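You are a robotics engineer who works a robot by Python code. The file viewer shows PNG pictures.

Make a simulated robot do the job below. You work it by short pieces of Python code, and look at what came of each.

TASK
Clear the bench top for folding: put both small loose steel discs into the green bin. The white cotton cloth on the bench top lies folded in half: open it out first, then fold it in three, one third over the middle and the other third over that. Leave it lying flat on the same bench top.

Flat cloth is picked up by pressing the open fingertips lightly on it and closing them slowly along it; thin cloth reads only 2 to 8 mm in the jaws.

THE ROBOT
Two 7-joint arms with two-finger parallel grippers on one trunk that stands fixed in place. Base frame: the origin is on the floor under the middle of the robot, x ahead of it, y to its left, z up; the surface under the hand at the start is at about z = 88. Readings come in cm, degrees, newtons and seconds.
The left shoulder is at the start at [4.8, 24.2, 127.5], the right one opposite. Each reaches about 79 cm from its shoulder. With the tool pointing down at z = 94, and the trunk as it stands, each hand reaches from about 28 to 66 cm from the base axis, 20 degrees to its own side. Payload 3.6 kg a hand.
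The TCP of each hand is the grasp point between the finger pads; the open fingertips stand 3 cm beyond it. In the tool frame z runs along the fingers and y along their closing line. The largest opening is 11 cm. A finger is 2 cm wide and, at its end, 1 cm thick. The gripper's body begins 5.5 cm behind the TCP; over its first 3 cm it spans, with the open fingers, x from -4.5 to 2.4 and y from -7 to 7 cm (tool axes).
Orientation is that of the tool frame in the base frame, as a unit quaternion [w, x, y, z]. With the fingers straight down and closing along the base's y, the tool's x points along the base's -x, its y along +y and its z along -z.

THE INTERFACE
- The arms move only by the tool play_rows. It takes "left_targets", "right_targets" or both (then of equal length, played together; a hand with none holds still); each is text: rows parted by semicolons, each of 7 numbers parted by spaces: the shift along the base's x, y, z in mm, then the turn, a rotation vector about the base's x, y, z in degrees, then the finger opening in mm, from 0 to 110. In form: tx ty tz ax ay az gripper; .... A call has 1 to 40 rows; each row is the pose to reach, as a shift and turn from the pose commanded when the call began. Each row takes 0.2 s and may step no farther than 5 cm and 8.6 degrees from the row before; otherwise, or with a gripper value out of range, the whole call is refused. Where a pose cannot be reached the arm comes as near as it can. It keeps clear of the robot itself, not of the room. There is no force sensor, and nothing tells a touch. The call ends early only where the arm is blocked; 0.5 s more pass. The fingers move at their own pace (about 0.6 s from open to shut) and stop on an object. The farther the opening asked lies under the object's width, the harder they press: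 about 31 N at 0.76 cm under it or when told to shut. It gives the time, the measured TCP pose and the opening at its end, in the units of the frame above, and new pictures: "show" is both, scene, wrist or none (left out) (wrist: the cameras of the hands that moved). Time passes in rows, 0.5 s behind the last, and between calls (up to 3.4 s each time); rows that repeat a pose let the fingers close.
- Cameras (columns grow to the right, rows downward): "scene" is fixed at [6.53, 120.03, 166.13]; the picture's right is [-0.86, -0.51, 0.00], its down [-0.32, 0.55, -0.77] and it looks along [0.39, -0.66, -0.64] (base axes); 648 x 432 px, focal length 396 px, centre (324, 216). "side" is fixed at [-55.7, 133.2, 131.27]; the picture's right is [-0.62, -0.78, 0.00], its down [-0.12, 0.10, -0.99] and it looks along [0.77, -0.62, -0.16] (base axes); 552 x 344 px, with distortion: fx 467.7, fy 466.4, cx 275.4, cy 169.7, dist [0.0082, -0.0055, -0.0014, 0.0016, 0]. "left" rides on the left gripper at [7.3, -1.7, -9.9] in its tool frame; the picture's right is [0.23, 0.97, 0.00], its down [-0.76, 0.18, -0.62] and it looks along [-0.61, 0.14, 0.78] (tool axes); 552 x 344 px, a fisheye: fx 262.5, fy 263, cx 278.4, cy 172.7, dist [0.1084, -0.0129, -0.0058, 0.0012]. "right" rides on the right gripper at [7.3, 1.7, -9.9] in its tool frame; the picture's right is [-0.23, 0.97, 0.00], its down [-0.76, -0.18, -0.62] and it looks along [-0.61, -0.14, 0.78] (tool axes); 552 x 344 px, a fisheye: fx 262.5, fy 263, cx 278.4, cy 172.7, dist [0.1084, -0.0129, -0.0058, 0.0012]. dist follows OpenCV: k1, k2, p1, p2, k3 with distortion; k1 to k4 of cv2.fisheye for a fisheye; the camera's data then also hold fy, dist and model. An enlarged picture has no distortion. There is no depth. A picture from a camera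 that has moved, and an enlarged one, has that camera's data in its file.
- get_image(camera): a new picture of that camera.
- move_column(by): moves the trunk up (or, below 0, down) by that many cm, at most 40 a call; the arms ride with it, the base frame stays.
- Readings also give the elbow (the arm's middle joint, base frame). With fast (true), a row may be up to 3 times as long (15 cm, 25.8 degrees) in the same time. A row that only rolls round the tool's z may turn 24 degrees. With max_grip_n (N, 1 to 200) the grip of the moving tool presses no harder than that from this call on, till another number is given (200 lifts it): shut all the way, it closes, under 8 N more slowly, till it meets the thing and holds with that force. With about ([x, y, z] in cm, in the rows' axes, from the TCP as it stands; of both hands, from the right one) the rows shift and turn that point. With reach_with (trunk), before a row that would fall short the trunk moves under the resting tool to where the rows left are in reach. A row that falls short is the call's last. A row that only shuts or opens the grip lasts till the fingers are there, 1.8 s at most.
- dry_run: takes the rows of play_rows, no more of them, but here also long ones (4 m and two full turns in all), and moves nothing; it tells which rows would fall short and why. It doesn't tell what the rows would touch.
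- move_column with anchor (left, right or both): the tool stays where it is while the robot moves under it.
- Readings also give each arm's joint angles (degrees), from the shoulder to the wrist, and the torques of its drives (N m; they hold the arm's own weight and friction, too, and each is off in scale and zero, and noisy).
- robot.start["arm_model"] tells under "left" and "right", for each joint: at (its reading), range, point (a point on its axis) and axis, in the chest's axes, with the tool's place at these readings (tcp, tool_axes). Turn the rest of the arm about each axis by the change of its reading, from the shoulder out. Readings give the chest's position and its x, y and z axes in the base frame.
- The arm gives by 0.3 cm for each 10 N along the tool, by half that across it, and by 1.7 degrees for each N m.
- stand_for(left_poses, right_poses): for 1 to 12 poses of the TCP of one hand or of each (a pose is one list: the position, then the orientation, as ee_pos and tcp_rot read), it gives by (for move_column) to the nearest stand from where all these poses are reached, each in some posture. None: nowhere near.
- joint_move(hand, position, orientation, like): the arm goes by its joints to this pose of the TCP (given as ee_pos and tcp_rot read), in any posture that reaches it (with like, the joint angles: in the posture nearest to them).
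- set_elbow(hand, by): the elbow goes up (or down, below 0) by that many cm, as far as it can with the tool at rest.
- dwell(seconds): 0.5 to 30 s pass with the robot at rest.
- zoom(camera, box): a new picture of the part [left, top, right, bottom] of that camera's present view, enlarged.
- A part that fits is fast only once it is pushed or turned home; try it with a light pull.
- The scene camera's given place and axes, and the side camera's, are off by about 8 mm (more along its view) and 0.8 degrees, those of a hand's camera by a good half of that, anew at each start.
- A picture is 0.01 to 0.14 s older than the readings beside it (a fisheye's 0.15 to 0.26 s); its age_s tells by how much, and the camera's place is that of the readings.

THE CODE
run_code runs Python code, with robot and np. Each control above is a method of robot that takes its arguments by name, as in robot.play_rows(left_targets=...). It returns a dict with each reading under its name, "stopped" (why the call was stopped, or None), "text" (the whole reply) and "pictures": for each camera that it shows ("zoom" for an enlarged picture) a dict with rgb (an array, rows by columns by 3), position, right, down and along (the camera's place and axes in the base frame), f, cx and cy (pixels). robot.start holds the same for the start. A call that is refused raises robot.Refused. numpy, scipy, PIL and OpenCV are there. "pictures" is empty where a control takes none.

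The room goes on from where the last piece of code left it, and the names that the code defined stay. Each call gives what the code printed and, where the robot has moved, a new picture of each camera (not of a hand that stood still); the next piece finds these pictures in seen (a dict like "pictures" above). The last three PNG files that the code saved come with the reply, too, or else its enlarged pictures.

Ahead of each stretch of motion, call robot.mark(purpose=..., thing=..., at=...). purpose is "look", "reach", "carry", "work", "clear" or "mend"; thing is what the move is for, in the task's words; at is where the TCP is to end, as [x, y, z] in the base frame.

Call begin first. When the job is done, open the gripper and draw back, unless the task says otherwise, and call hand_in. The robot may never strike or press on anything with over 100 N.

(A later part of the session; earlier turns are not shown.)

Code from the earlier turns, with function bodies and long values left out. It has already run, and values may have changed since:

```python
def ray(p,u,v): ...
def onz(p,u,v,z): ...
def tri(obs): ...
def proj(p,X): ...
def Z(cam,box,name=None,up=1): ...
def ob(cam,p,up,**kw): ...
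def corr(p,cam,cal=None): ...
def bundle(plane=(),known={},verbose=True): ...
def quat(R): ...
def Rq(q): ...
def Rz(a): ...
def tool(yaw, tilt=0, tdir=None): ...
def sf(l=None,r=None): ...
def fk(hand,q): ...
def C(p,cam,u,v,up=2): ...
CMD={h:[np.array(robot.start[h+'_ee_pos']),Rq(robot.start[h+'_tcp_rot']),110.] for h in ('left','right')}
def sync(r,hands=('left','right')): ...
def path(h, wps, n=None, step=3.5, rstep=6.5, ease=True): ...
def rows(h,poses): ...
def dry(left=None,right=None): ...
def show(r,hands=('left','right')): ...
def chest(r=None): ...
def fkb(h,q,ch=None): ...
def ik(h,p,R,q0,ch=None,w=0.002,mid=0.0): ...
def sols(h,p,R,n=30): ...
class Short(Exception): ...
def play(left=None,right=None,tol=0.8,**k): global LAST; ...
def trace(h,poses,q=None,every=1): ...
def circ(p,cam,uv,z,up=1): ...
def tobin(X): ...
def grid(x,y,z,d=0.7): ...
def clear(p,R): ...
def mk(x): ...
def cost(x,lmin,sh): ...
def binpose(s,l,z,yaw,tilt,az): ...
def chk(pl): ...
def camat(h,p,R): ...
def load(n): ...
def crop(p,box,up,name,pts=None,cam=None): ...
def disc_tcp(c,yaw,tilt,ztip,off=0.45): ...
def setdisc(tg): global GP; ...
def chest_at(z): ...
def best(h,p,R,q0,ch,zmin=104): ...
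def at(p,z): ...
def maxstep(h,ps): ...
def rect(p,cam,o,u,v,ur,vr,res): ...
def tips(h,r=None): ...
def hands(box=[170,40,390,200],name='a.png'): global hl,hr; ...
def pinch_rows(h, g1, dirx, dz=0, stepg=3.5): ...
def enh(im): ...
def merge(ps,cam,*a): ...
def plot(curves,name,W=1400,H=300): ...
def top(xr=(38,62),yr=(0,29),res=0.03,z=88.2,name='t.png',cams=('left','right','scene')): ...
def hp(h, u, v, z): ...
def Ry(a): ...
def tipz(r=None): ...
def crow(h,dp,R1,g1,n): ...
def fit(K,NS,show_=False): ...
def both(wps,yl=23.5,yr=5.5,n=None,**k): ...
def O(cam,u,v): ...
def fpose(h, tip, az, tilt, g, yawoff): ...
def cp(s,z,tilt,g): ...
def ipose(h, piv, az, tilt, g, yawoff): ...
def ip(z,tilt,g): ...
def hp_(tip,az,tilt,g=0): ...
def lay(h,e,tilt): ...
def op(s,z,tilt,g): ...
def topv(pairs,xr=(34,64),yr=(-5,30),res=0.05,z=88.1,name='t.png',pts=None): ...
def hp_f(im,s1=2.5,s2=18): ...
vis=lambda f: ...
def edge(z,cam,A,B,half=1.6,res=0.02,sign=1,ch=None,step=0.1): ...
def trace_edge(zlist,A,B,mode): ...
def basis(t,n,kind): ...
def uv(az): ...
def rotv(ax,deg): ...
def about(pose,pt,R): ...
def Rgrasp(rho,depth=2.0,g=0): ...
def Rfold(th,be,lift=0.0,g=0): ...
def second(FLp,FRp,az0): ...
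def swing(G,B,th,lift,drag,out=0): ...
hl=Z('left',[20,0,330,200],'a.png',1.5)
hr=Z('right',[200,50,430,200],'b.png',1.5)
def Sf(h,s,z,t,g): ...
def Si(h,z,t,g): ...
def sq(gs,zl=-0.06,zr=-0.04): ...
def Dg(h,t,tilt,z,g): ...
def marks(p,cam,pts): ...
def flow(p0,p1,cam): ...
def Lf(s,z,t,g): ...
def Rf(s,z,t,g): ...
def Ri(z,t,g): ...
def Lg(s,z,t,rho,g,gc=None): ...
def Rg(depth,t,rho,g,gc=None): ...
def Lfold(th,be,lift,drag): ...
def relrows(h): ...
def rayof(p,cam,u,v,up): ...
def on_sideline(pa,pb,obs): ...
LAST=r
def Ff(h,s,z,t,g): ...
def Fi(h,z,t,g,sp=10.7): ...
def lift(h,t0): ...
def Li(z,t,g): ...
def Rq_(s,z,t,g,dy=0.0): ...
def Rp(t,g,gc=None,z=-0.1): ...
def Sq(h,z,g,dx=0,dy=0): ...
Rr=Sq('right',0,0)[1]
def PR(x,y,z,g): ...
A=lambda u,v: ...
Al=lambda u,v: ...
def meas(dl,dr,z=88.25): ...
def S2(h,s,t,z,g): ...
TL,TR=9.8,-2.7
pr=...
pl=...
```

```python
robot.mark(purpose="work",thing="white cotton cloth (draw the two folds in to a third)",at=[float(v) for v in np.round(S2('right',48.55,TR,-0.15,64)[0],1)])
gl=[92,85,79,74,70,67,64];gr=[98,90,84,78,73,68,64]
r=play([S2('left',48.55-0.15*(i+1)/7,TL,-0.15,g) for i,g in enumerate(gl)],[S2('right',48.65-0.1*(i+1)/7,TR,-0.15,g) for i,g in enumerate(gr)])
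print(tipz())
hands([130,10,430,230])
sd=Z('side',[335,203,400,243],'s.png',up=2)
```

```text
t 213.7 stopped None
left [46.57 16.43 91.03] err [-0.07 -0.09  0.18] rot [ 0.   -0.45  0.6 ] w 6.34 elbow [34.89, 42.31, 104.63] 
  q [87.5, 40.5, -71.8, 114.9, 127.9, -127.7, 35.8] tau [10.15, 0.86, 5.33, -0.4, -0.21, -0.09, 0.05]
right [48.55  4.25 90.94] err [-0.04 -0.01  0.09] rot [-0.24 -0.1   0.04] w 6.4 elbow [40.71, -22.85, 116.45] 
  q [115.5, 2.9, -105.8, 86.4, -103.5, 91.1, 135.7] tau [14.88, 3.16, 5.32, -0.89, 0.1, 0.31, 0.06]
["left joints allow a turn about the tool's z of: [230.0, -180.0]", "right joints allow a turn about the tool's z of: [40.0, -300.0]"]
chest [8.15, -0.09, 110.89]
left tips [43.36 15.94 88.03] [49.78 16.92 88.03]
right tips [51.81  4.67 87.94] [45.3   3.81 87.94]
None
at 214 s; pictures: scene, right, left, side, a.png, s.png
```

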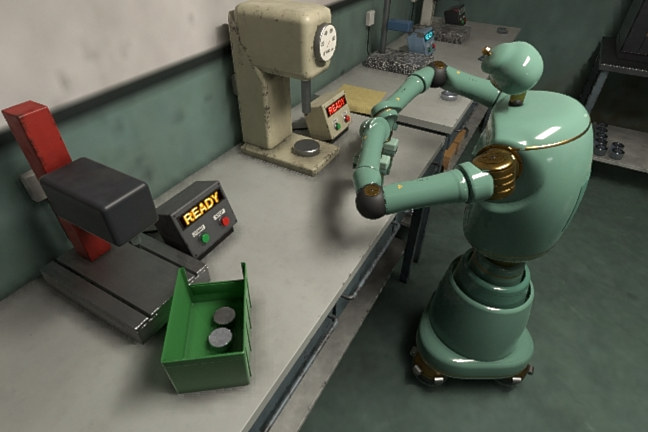

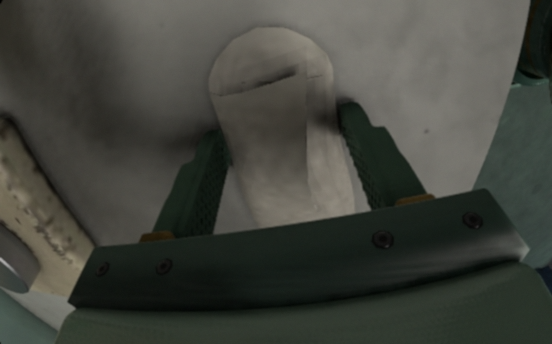

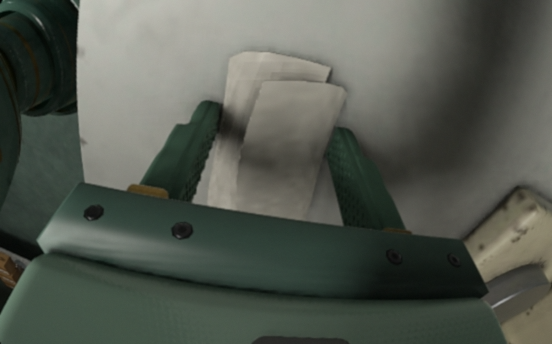

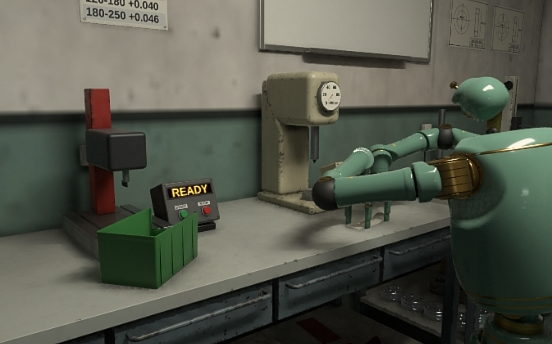

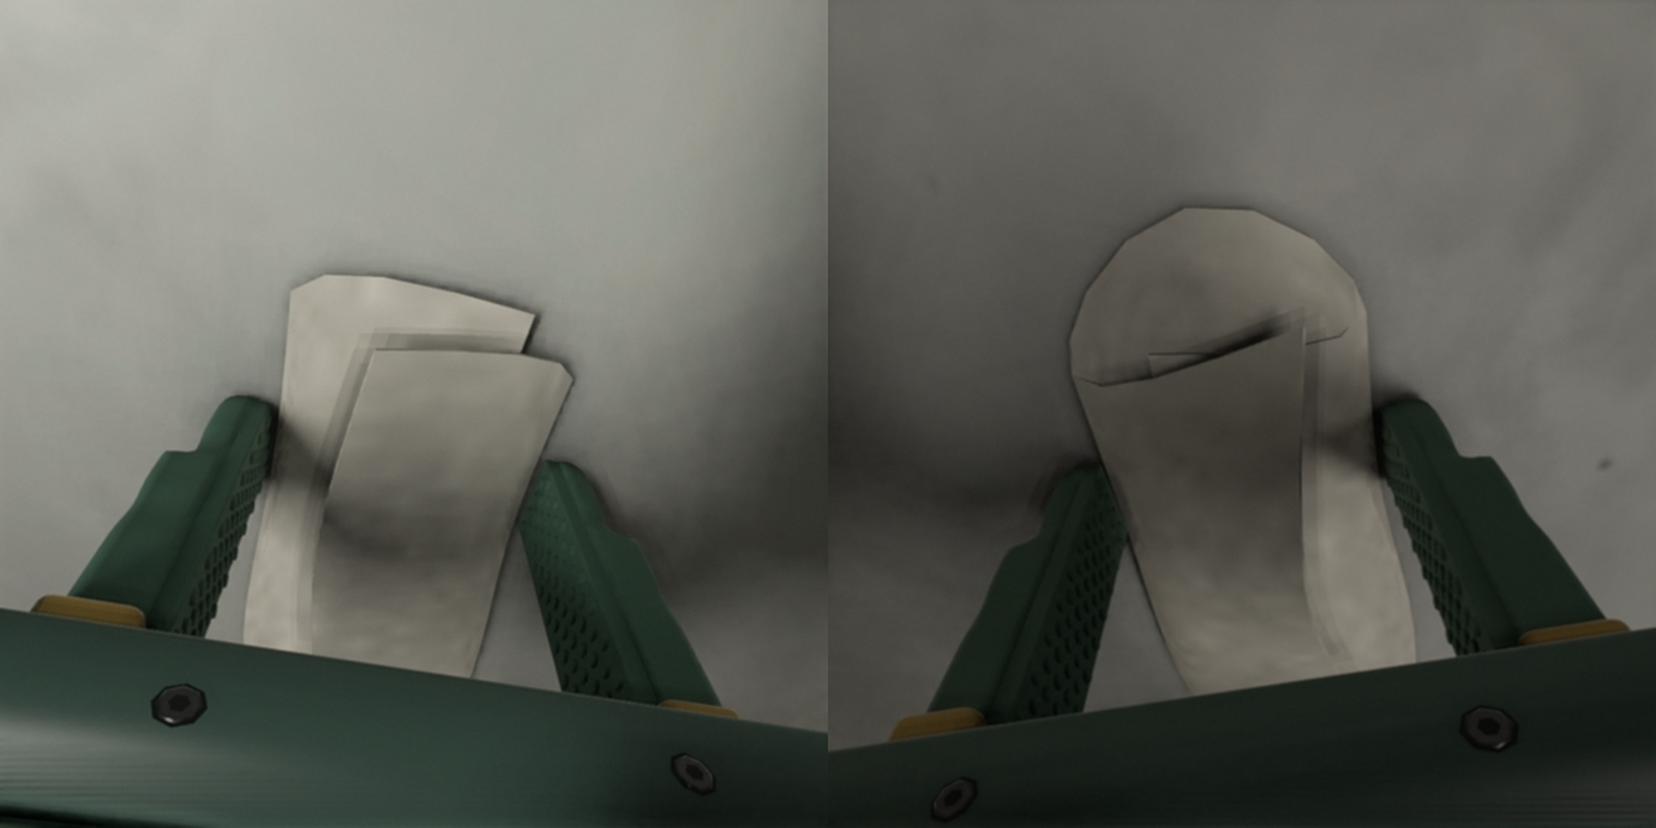

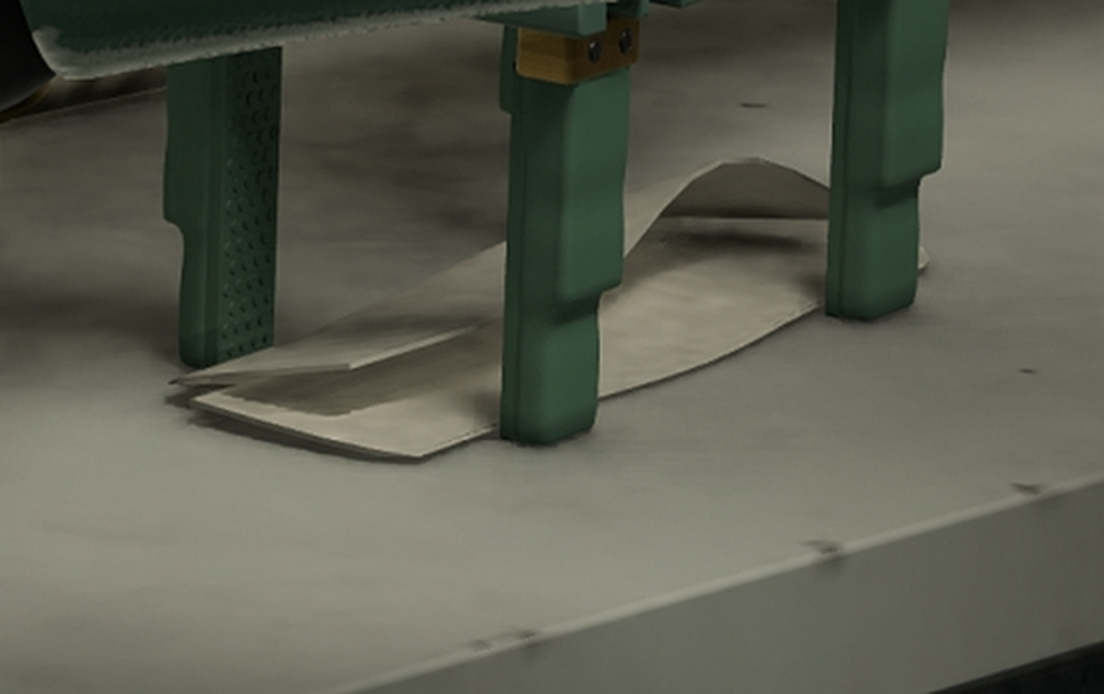

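```python
robot.mark(purpose="clear",thing="white cotton cloth (ease the fingers off the folds)",at=[float(v) for v in np.round(S2('right',48.55,TR,-0.15,64)[0],1)])
gs=[67.3,70.6,73.9,77.2,80.5,83.8,88,96]
r=play([S2('left',48.4,TL,-0.15,g) for g in gs],[S2('right',48.55,TR,-0.15,g) for g in gs])
hands([130,10,430,230])
sd=Z('side',[335,203,400,243],'s.png',up=2)
```

```text
t 215.7 stopped None
left [46.56 16.43 91.03] err [-0.08 -0.09  0.18] rot [ 0.   -0.45  0.6 ] w 9.64 elbow [34.89, 42.31, 104.63] 
  q [87.6, 40.5, -71.9, 114.9, 127.9, -127.6, 35.9] tau [9.73, 0.2, 4.96, 0.4, 0.27, 0.26, -0.11]
right [48.56  4.24 90.93] err [-0.03 -0.02  0.08] rot [ 0.16  0.01 -0.12] w 9.59 elbow [40.71, -23.41, 116.41] 
  q [115.3, 3.2, -105.6, 86.6, -103.5, 90.9, 135.8] tau [14.89, 2.91, 5.46, -1.36, 0.13, 0.14, 0.11]
["left joints allow a turn about the tool's z of: [230.0, -180.0]", "right joints allow a turn about the tool's z of: [40.0, -300.0]"]
chest [8.16, -0.07, 110.88]
at 216 s; pictures: scene, right, left, side, a.png, s.png
```

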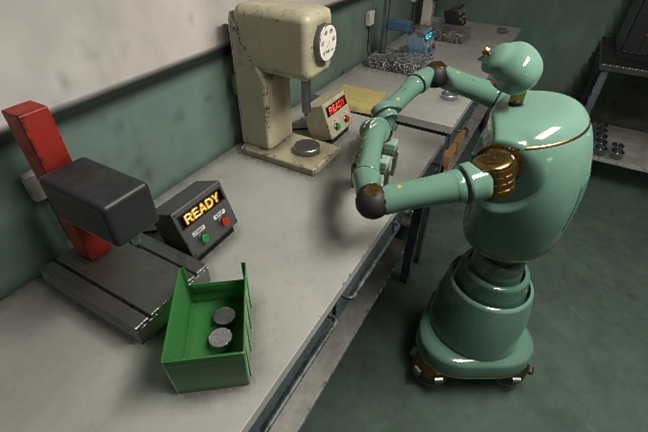

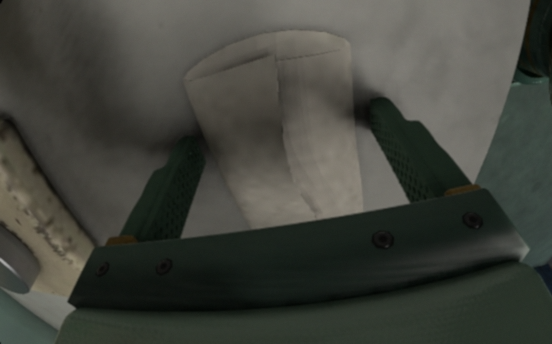

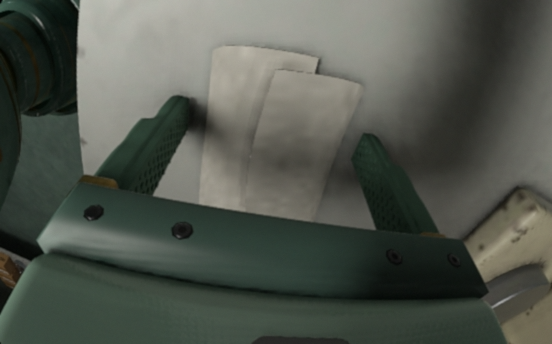

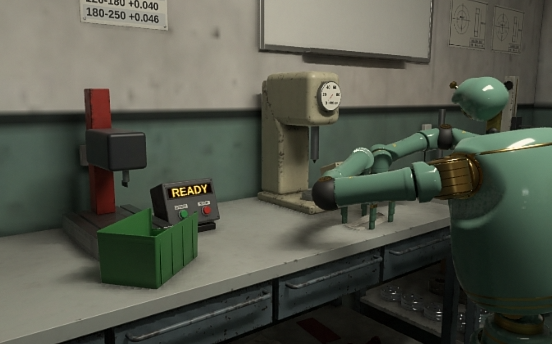

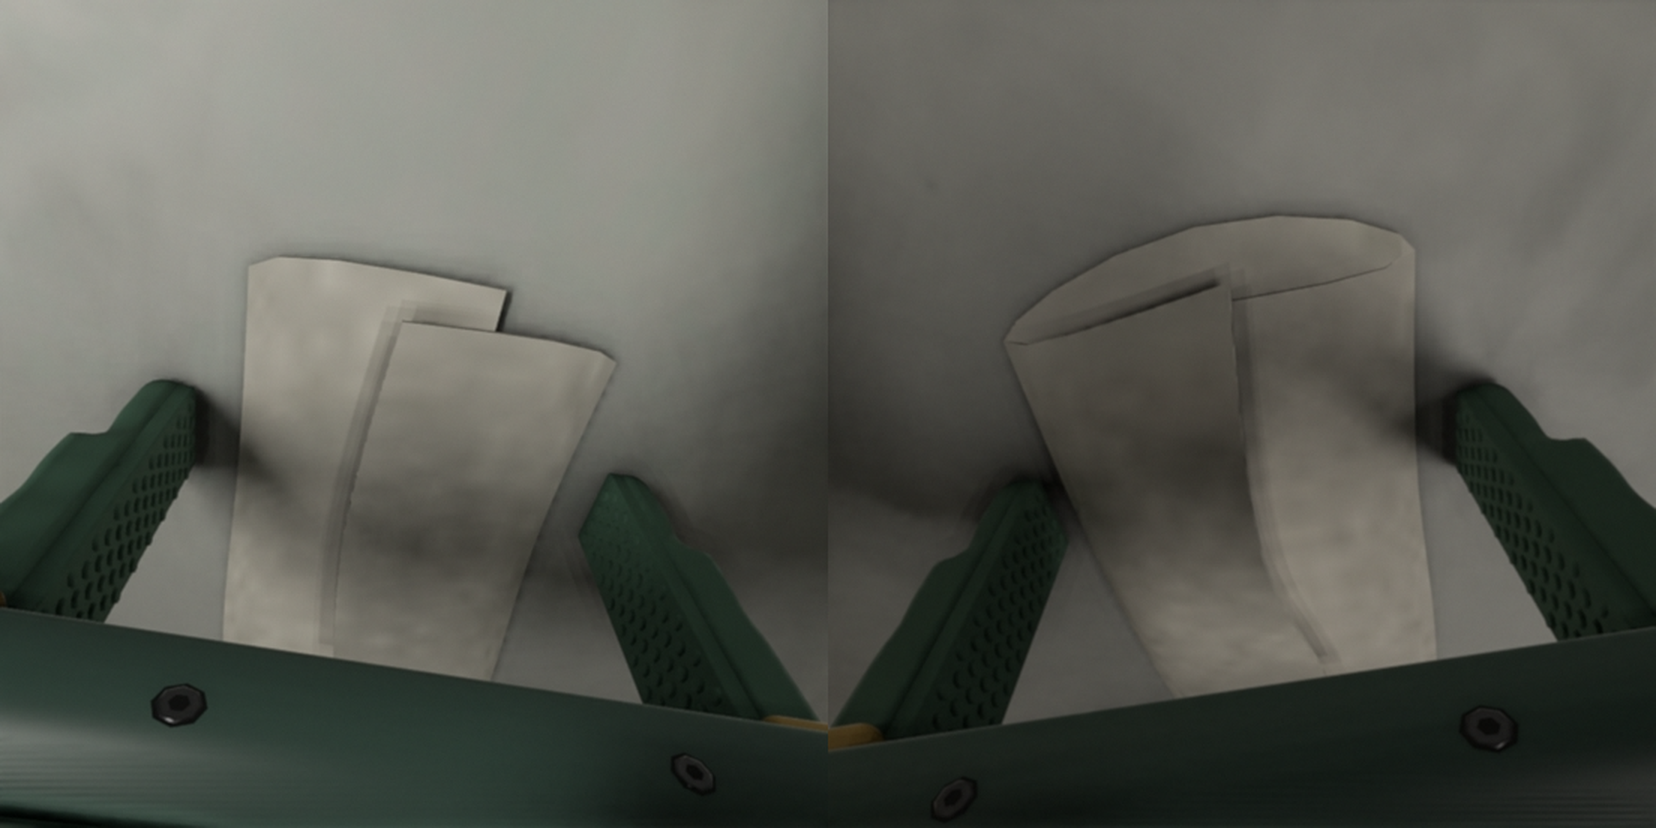

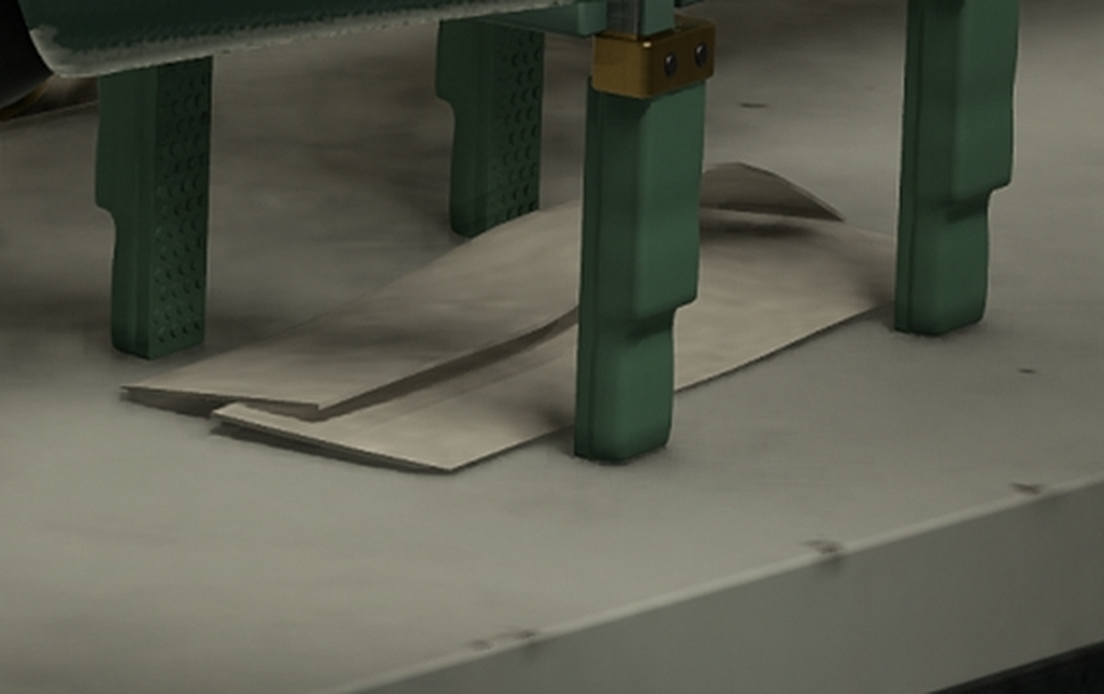

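```python
P=meas(dict(B0=(250,266),A0=(506,291),E0=(403,322),D0=(615,361),E1=(345,520),B1=(235,490),B2=(223,638),D1=(535,550),D2=(493,680),E2=(333,650)),
       dict(E4=(1229,280),D4=(1005,343),B4=(1414,249),C4=(1200,227),D3=(1088,535),D2r=(1178,693),B3=(1418,490),B2r=(1436,655)))
for uvr in [(1245,450),(1250,490),(1258,530),(1275,580)]: print(uvr,tri([A(*uvr),C(sd,'side',738,163)]))
h0=(hl,hr,sd)
r=robot.dwell(seconds=5)
hands([130,10,430,230])
sd=Z('side',[335,203,400,243],'s.png',up=2)
```

```text
B0 [42.28 19.65]  s 44.60 t 13.57
A0 [47.07 21.04]  s 49.54 t 14.28
E0 [45.39 19.75]  s 47.70 t 13.24
D0 [49.85 20.63]  s 52.24 t 13.49
E1 [45.76 14.7 ]  s 47.36 t 8.19
B1 [42.99 14.57]  s 44.60 t 8.44
B2 [43.66  9.37]  s 44.54 t 3.20
D1 [50.7  15.61]  s 52.38 t 8.40
D2 [51.96 10.59]  s 52.92 t 3.25
E2 [46.85 10.06]  s 47.79 t 3.44
E4 [48.56 -0.18]  s 48.06 t -6.94
D4 [53.22  0.56]  s 52.78 t -6.85
B4 [45.08 -0.39]  s 44.59 t -6.66
C4 [49.   -1.12]  s 48.36 t -7.93
D3 [52.72  5.41]  s 52.96 t -1.98
D2r [51.39 11.66]  s 52.52 t 4.39
B3 [44.53  4.87]  s 44.77 t -1.37
B2r [43.47 10.69]  s 44.54 t 4.53
(1245, 450) (array([48.74,  2.68, 90.09]), [0.3, 0.3])
(1250, 490) (array([48.53,  3.3 , 90.32]), [0.07, 0.07])
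(1258, 530) (array([48.26,  3.95, 90.56]), [0.15, 0.15])
(1275, 580) (array([47.82,  4.83, 90.9 ]), [0.38, 0.38])
at 221 s; pictures: scene, side, a.png, s.png
```

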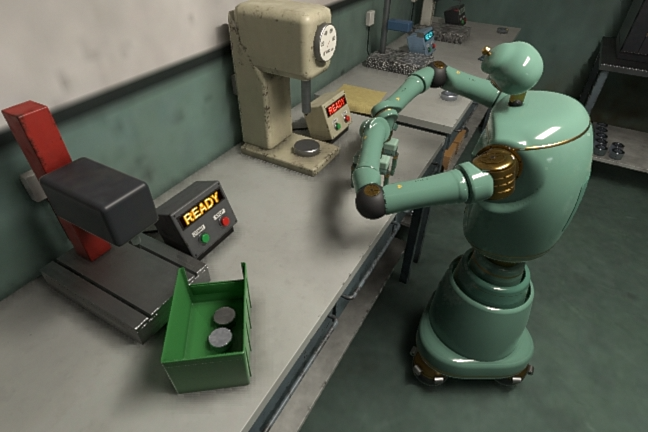

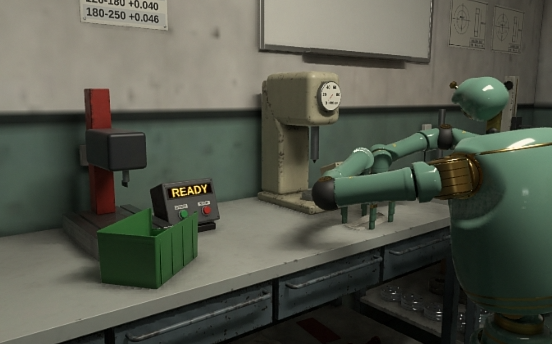

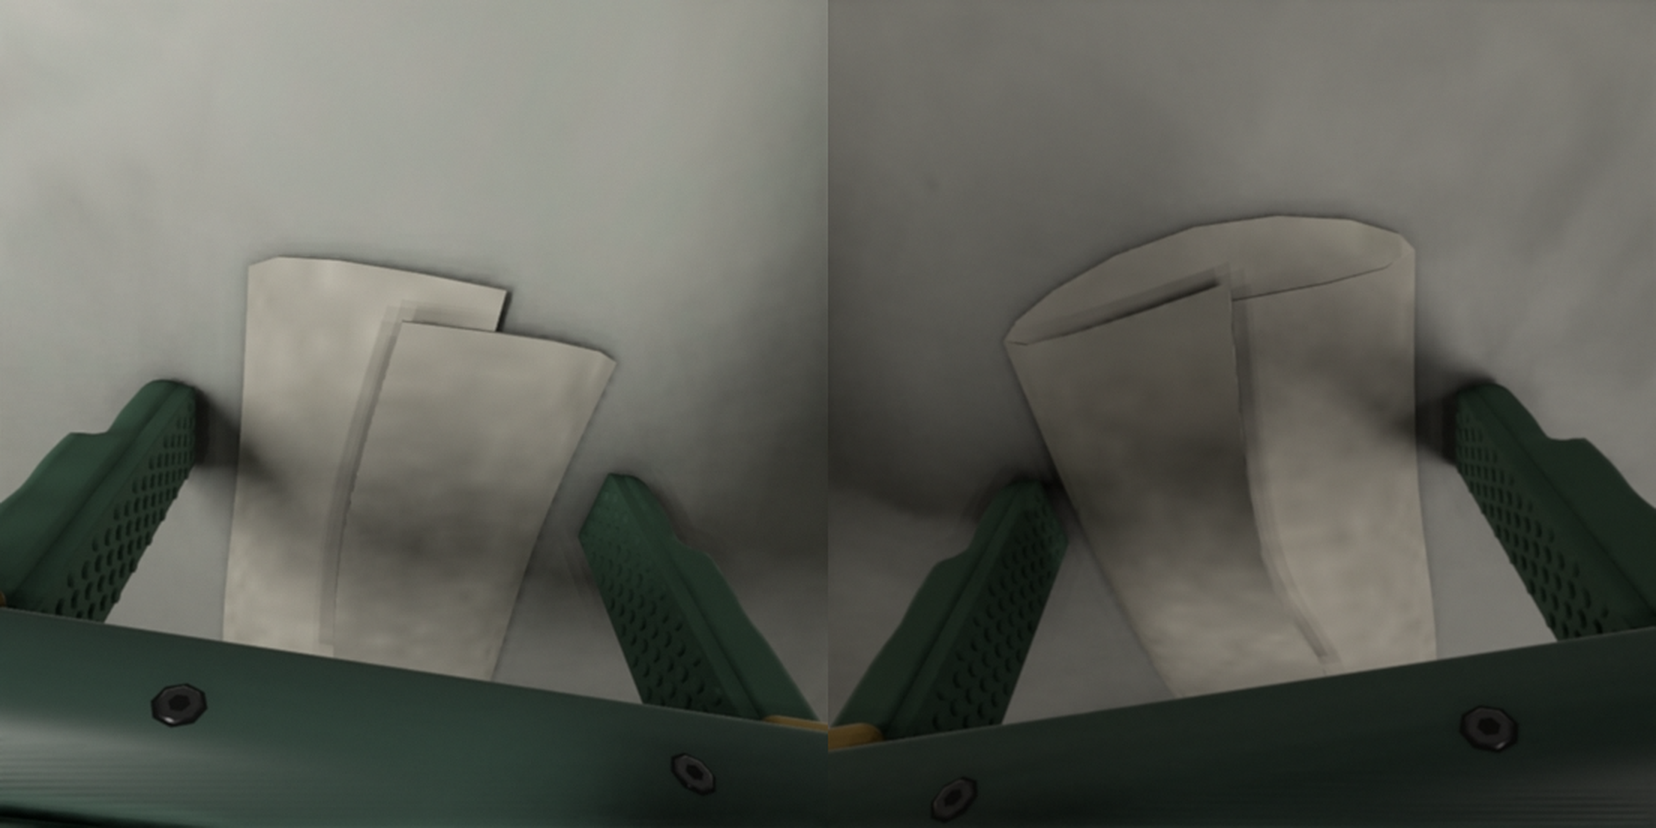

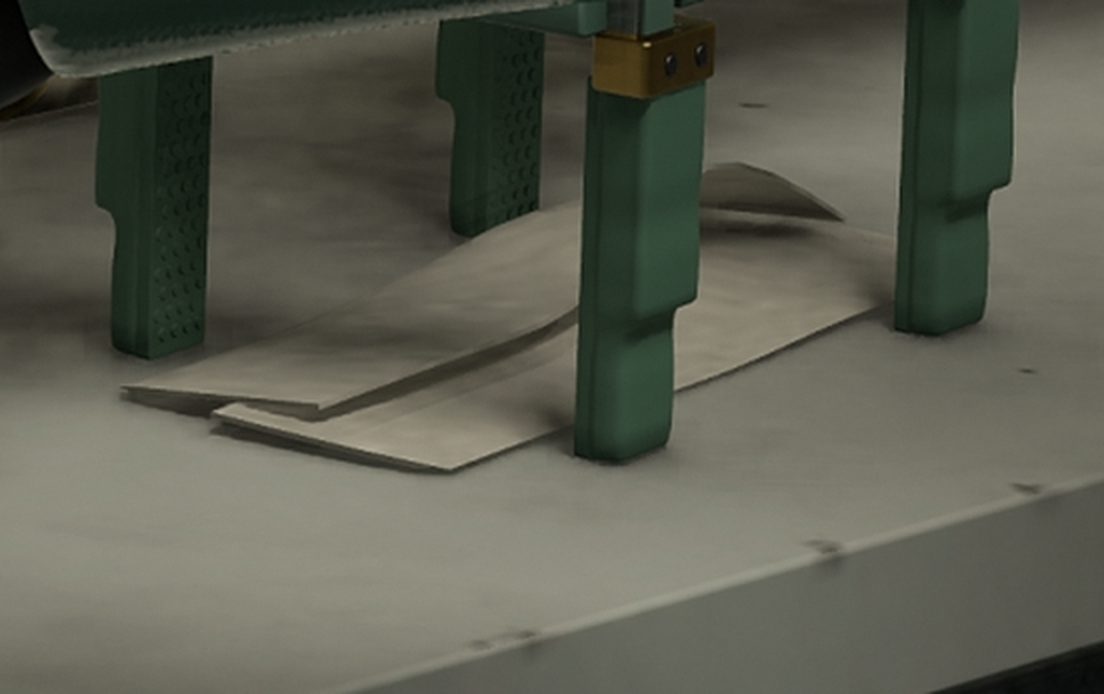

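```python
def PQ(x,y,z,g): return np.array([x+0.03,y+0.08,88+3+z-0.1]),Rr,g
up=[PQ(48.56,4.2,1.1,100),PQ(48.5,4.2,2.7,95),PQ(48.45,4.15,3.7,55),PQ(48.4,4.15,3.8,15),PQ(48.35,4.15,3.3,0)]
dn=[PQ(48.3,4.15,2.6,0),PQ(48.05,4.15,2.0,0),PQ(47.85,4.15,1.45,0),PQ(47.73,4.15,0.95,0),PQ(47.68,4.15,0.55,0),PQ(47.68,4.15,0.55,0)]
of=[PQ(47.68,4.15,0.95,0),PQ(47.68,4.15,1.8,0),PQ(47.68,4.1,3.2,0)]
d=dry(None,up+dn+of)
if d['text'].startswith('every'):
    robot.mark(purpose="work",thing="white cotton cloth (press the arch in the top flap flat)",at=[47.7,4.2,91.5])
    r=play(None,up+dn+of)
    print(tipz())
    hands([130,10,430,230])
    sd=Z('side',[335,203,400,243],'s.png',up=2)
```

```text
every row is in reach
t 224.0 stopped None
right [47.59  4.16 94.16] err [-0.12 -0.02  0.06] rot [ 0.25 -0.06 -0.12] w 0.01 elbow [40.14, -23.54, 118.11] 
  q [118.8, 4.2, -103.5, 89.1, -102.0, 93.7, 135.9] tau [16.03, 3.04, 6.57, -2.29, -0.08, -0.16, 0.04]
["right joints allow a turn about the tool's z of: [40.0, -170.0]"]
chest [8.16, -0.07, 110.88]
left tips [41.72 15.7  88.03] [51.4  17.16 88.03]
right tips [47.68  4.18 91.16] [47.51  4.16 91.16]
None
at 224 s; pictures: scene, right, side, a.png, s.png
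```

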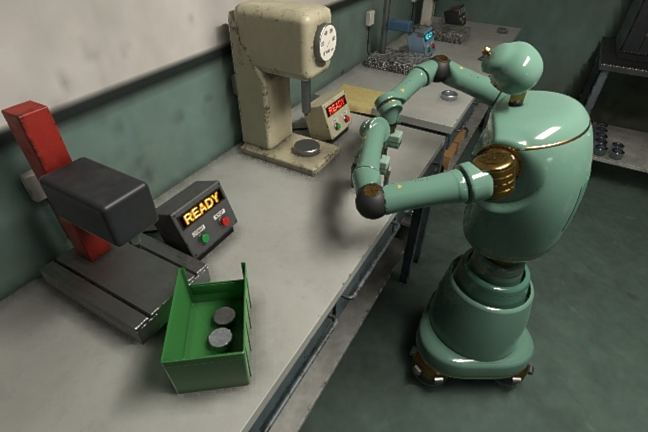

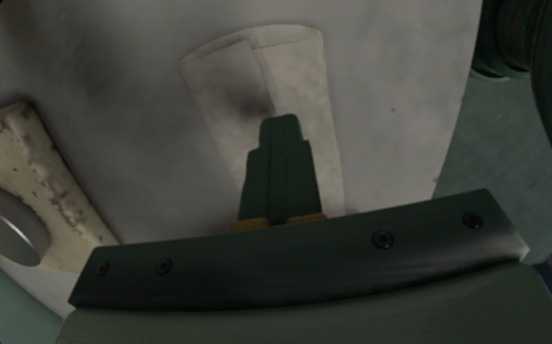

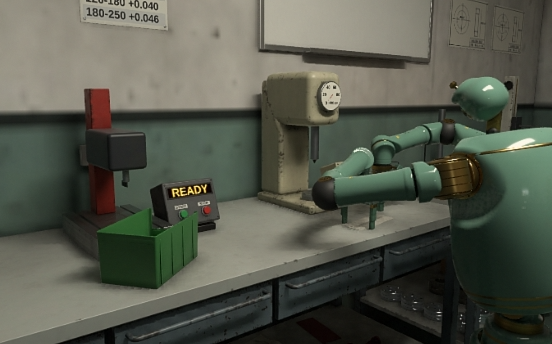

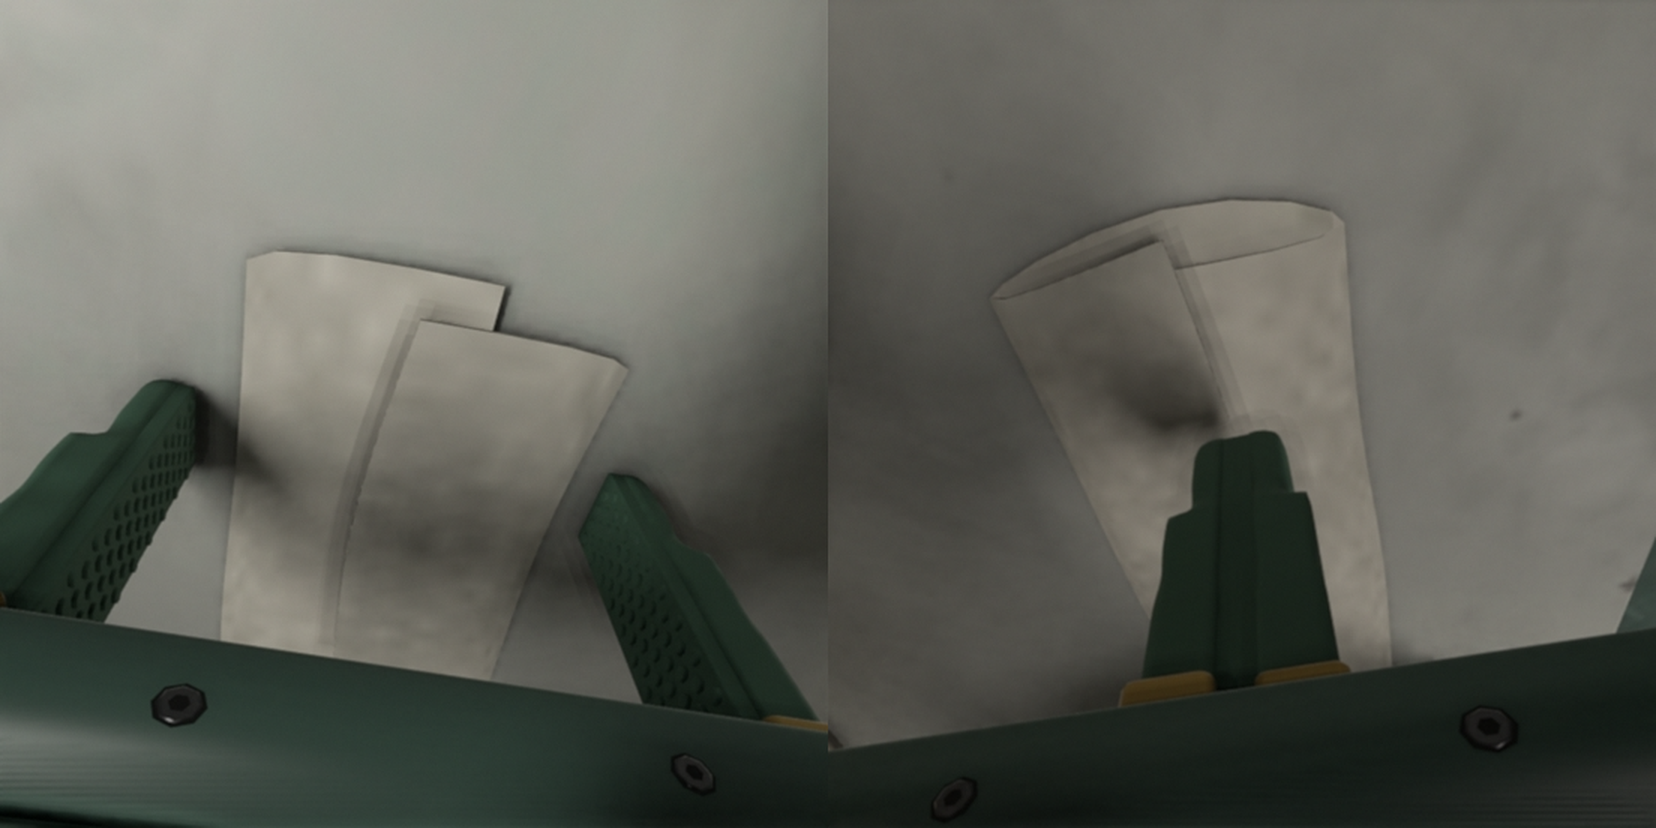

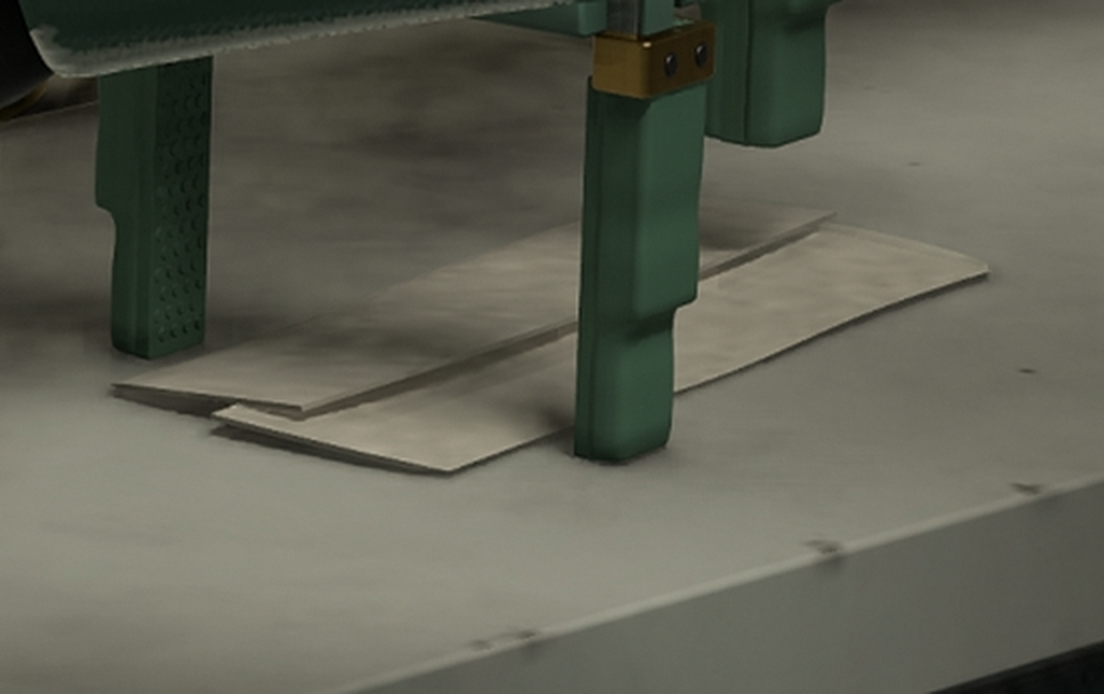

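```python
P=meas(dict(B0=(247,260),A0=(504,286),E0=(421,320),D0=(628,369),E1=(350,530),B1=(233,490),B2=(221,638),D1=(535,560),D2=(493,680),E2=(335,650)),
       dict(E4=(1161,240),D4=(990,298),B4=(1344,222),C4=(1160,211),D3=(1078,475),D2r=(1150,615),B3=(1362,420),B2r=(1392,660)))
print('E0',tri([Al(421,320),C(sd,'side',302,408)]))
print('E4',tri([A(1161,240),C(sd,'side',834,214)]))
print('D0',tri([Al(628,369),C(sd,'side',111,386)]))
print('B0',tri([Al(247,260),C(sd,'side',451,471)]))
print('B4',tri([A(1344,222),C(sd,'side',988,271)]))
```

```text
B0 [42.2  19.73]  s 44.54 t 13.67
A0 [46.99 21.1 ]  s 49.47 t 14.36
E0 [45.72 19.92]  s 48.04 t 13.36
D0 [50.21 20.59]  s 52.58 t 13.40
E1 [45.97 14.45]  s 47.53 t 7.92
B1 [42.94 14.55]  s 44.55 t 8.43
B2 [43.6   9.35]  s 44.48 t 3.19
D1 [50.86 15.31]  s 52.50 t 8.09
D2 [51.95 10.59]  s 52.92 t 3.25
E2 [46.9  10.08]  s 47.85 t 3.46
E4 [49.18 -0.56]  s 48.62 t -7.40
D4 [53.54  0.29]  s 53.06 t -7.16
B4 [45.   -0.54]  s 44.48 t -6.79
C4 [49.1  -1.14]  s 48.47 t -7.96
D3 [52.66  5.28]  s 52.88 t -2.10
D2r [51.57 10.99]  s 52.60 t 3.70
B3 [44.43  4.32]  s 44.59 t -1.91
B2r [42.98 14.06]  s 44.52 t 7.94
E0 (array([45.62, 19.97, 88.63]), [0.07, 0.07])
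E4 (array([49.14, -0.61, 88.51]), [0.0, 0.0])
D0 (array([50.15, 20.52, 88.19]), [0.1, 0.1])
B0 (array([42.13, 19.64, 88.11]), [0.07, 0.07])
B4 (array([45.  , -0.5 , 88.15]), [0.03, 0.03])
at 224 s; pictures: none, as the robot has not moved
```

```python
TR=-5.2
pr=[S2('right',47.9,-3.1,3.2,45),S2('right',48.3,-4.2,2.8,90),S2('right',48.68,-5.0,1.9,104),S2('right',48.75,TR,0.9,104),S2('right',48.75,TR,0.2,104),S2('right',48.75,TR,-0.15,104)]
gr=[97,90,84,79,75,71];gl=[91,86,82,78,74,74]
sr=[S2('right',48.75-0.15*(i+1)/6,TR,-0.15,g) for i,g in enumerate(gr)]
sl=[S2('left',48.5,TL,-0.15,g) for g in gl]
d=dry([tuple(CMD['left'])]*6+sl,pr+sr)
if d['text'].startswith('every'):
    robot.mark(purpose="work",thing="white cotton cloth (draw the two folds in to a third)",at=[float(v) for v in np.round(sr[-1][0],1)])
    r=play([tuple(CMD['left'])]*6+sl,pr+sr)
    print(tipz())
    hands([130,10,430,230])
    sd=Z('side',[335,203,400,243],'s.png',up=2)
```

```text
every row is in reach
t 228.0 stopped None
left [46.62 16.44 91.03] err [-0.11 -0.09  0.18] rot [ 0.   -0.45  0.6 ] w 7.32 elbow [34.89, 42.31, 104.63] 
  q [87.6, 40.5, -71.9, 114.7, 127.9, -127.6, 35.7] tau [9.8, 0.54, 5.09, -0.14, -0.02, 0.08, -0.09]
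right [48.83  1.49 91.  ] err [-0.16 -0.3   0.15] rot [0.08 0.09 0.37] w 7.03 elbow [40.79, -25.28, 116.25] 
  q [115.6, 7.4, -106.0, 89.9, -104.0, 90.6, 134.7] tau [15.55, 2.61, 5.48, -1.28, -0.06, -0.02, 0.08]
["left joints allow a turn about the tool's z of: [230.0, -180.0]", "right joints allow a turn about the tool's z of: [40.0, -300.0]"]
chest [8.13, -0.08, 110.89]
left tips [42.92 15.88 88.03] [50.32 17.   88.03]
right tips [52.39  1.99 88.  ] [45.26  1.   88.  ]
None
at 228 s; pictures: scene, right, left, side, a.png, s.png
```

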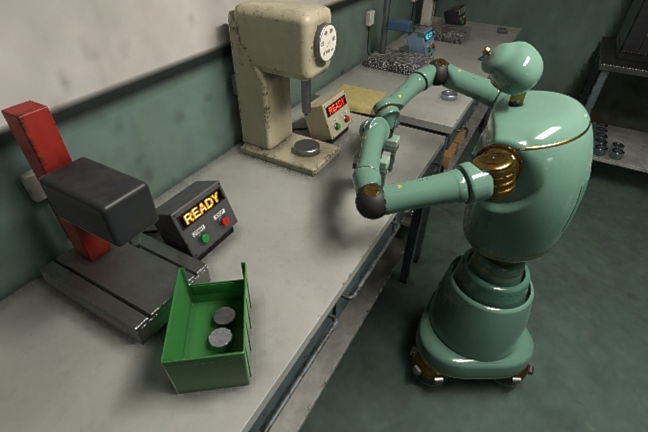

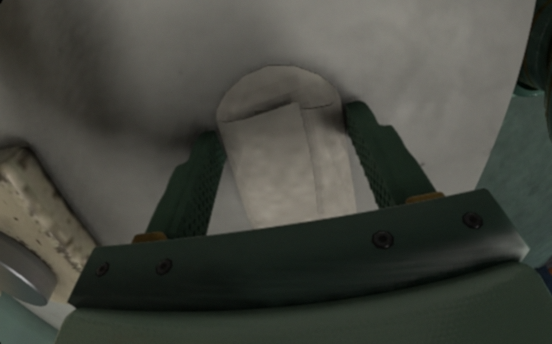

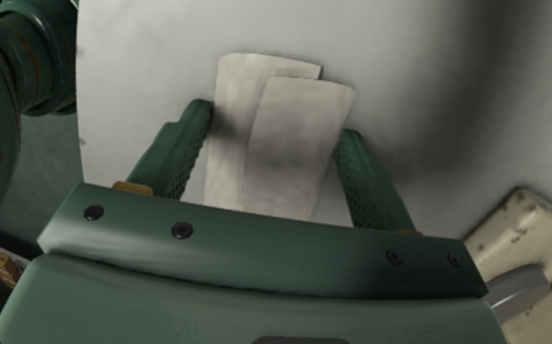

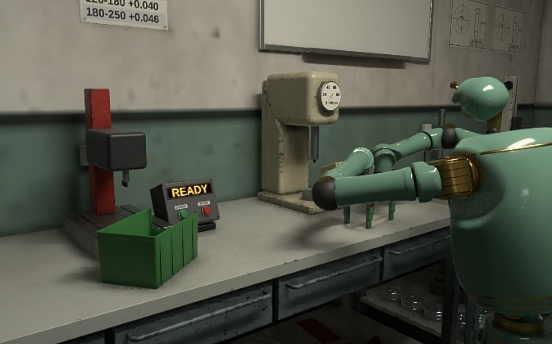

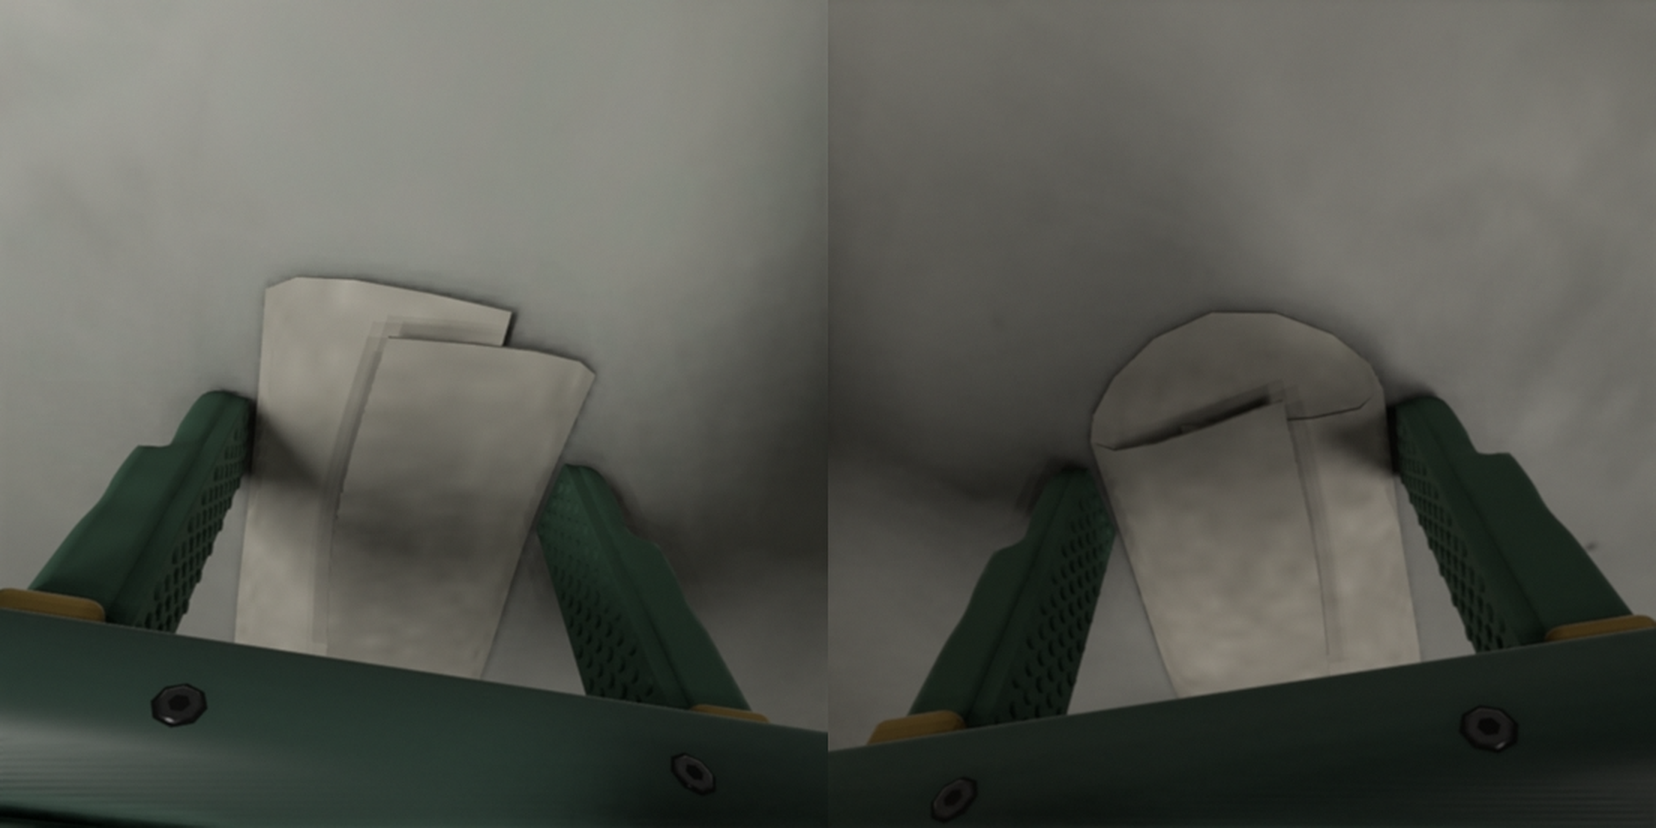

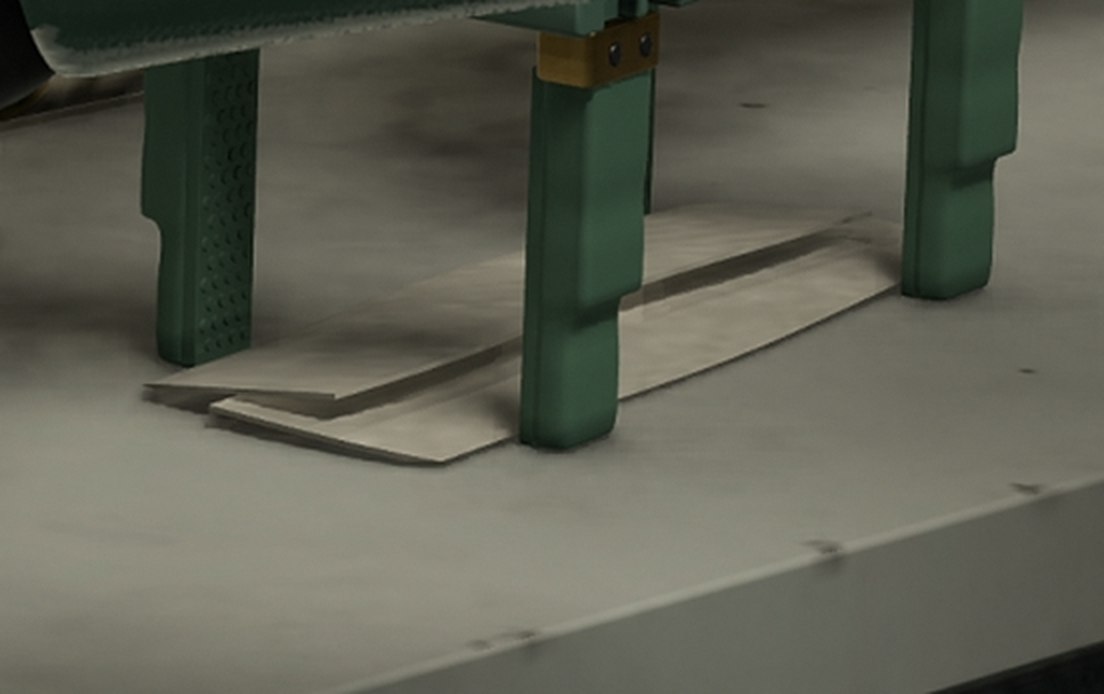

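```python
robot.mark(purpose="clear",thing="white cotton cloth (ease the fingers off the folds)",at=[float(v) for v in np.round(sr[-1][0],1)])
gr=[74.2,77.4,80.6,83.8,87,92,100];gl=[74,77.2,80.4,83.6,87,92,100]
r=play([S2('left',48.5,TL,-0.15,g) for g in gl],[S2('right',48.6,TR,-0.15,g) for g in gr])
hands([130,10,430,230])
sd=Z('side',[335,203,400,243],'s.png',up=2)
```

```text
t 229.8 stopped None
left [46.61 16.44 91.03] err [-0.12 -0.09  0.18] rot [ 0.09 -0.53  0.76] w 10.04 elbow [34.89, 42.31, 104.63] 
  q [87.6, 40.5, -71.9, 114.7, 127.9, -127.6, 35.7] tau [9.83, 0.74, 5.39, -0.2, -0.07, -0.02, -0.08]
right [48.83  1.45 91.  ] err [-0.16 -0.34  0.15] rot [0.   0.   0.37] w 9.99 elbow [40.79, -25.28, 116.25] 
  q [115.6, 7.4, -106.0, 89.9, -104.0, 90.6, 134.6] tau [14.93, 2.44, 5.54, -1.67, -0.04, -0.16, 0.1]
["left joints allow a turn about the tool's z of: [230.0, -180.0]", "right joints allow a turn about the tool's z of: [40.0, -300.0]"]
chest [8.13, -0.09, 110.89]
at 230 s; pictures: scene, right, left, side, a.png, s.png
```

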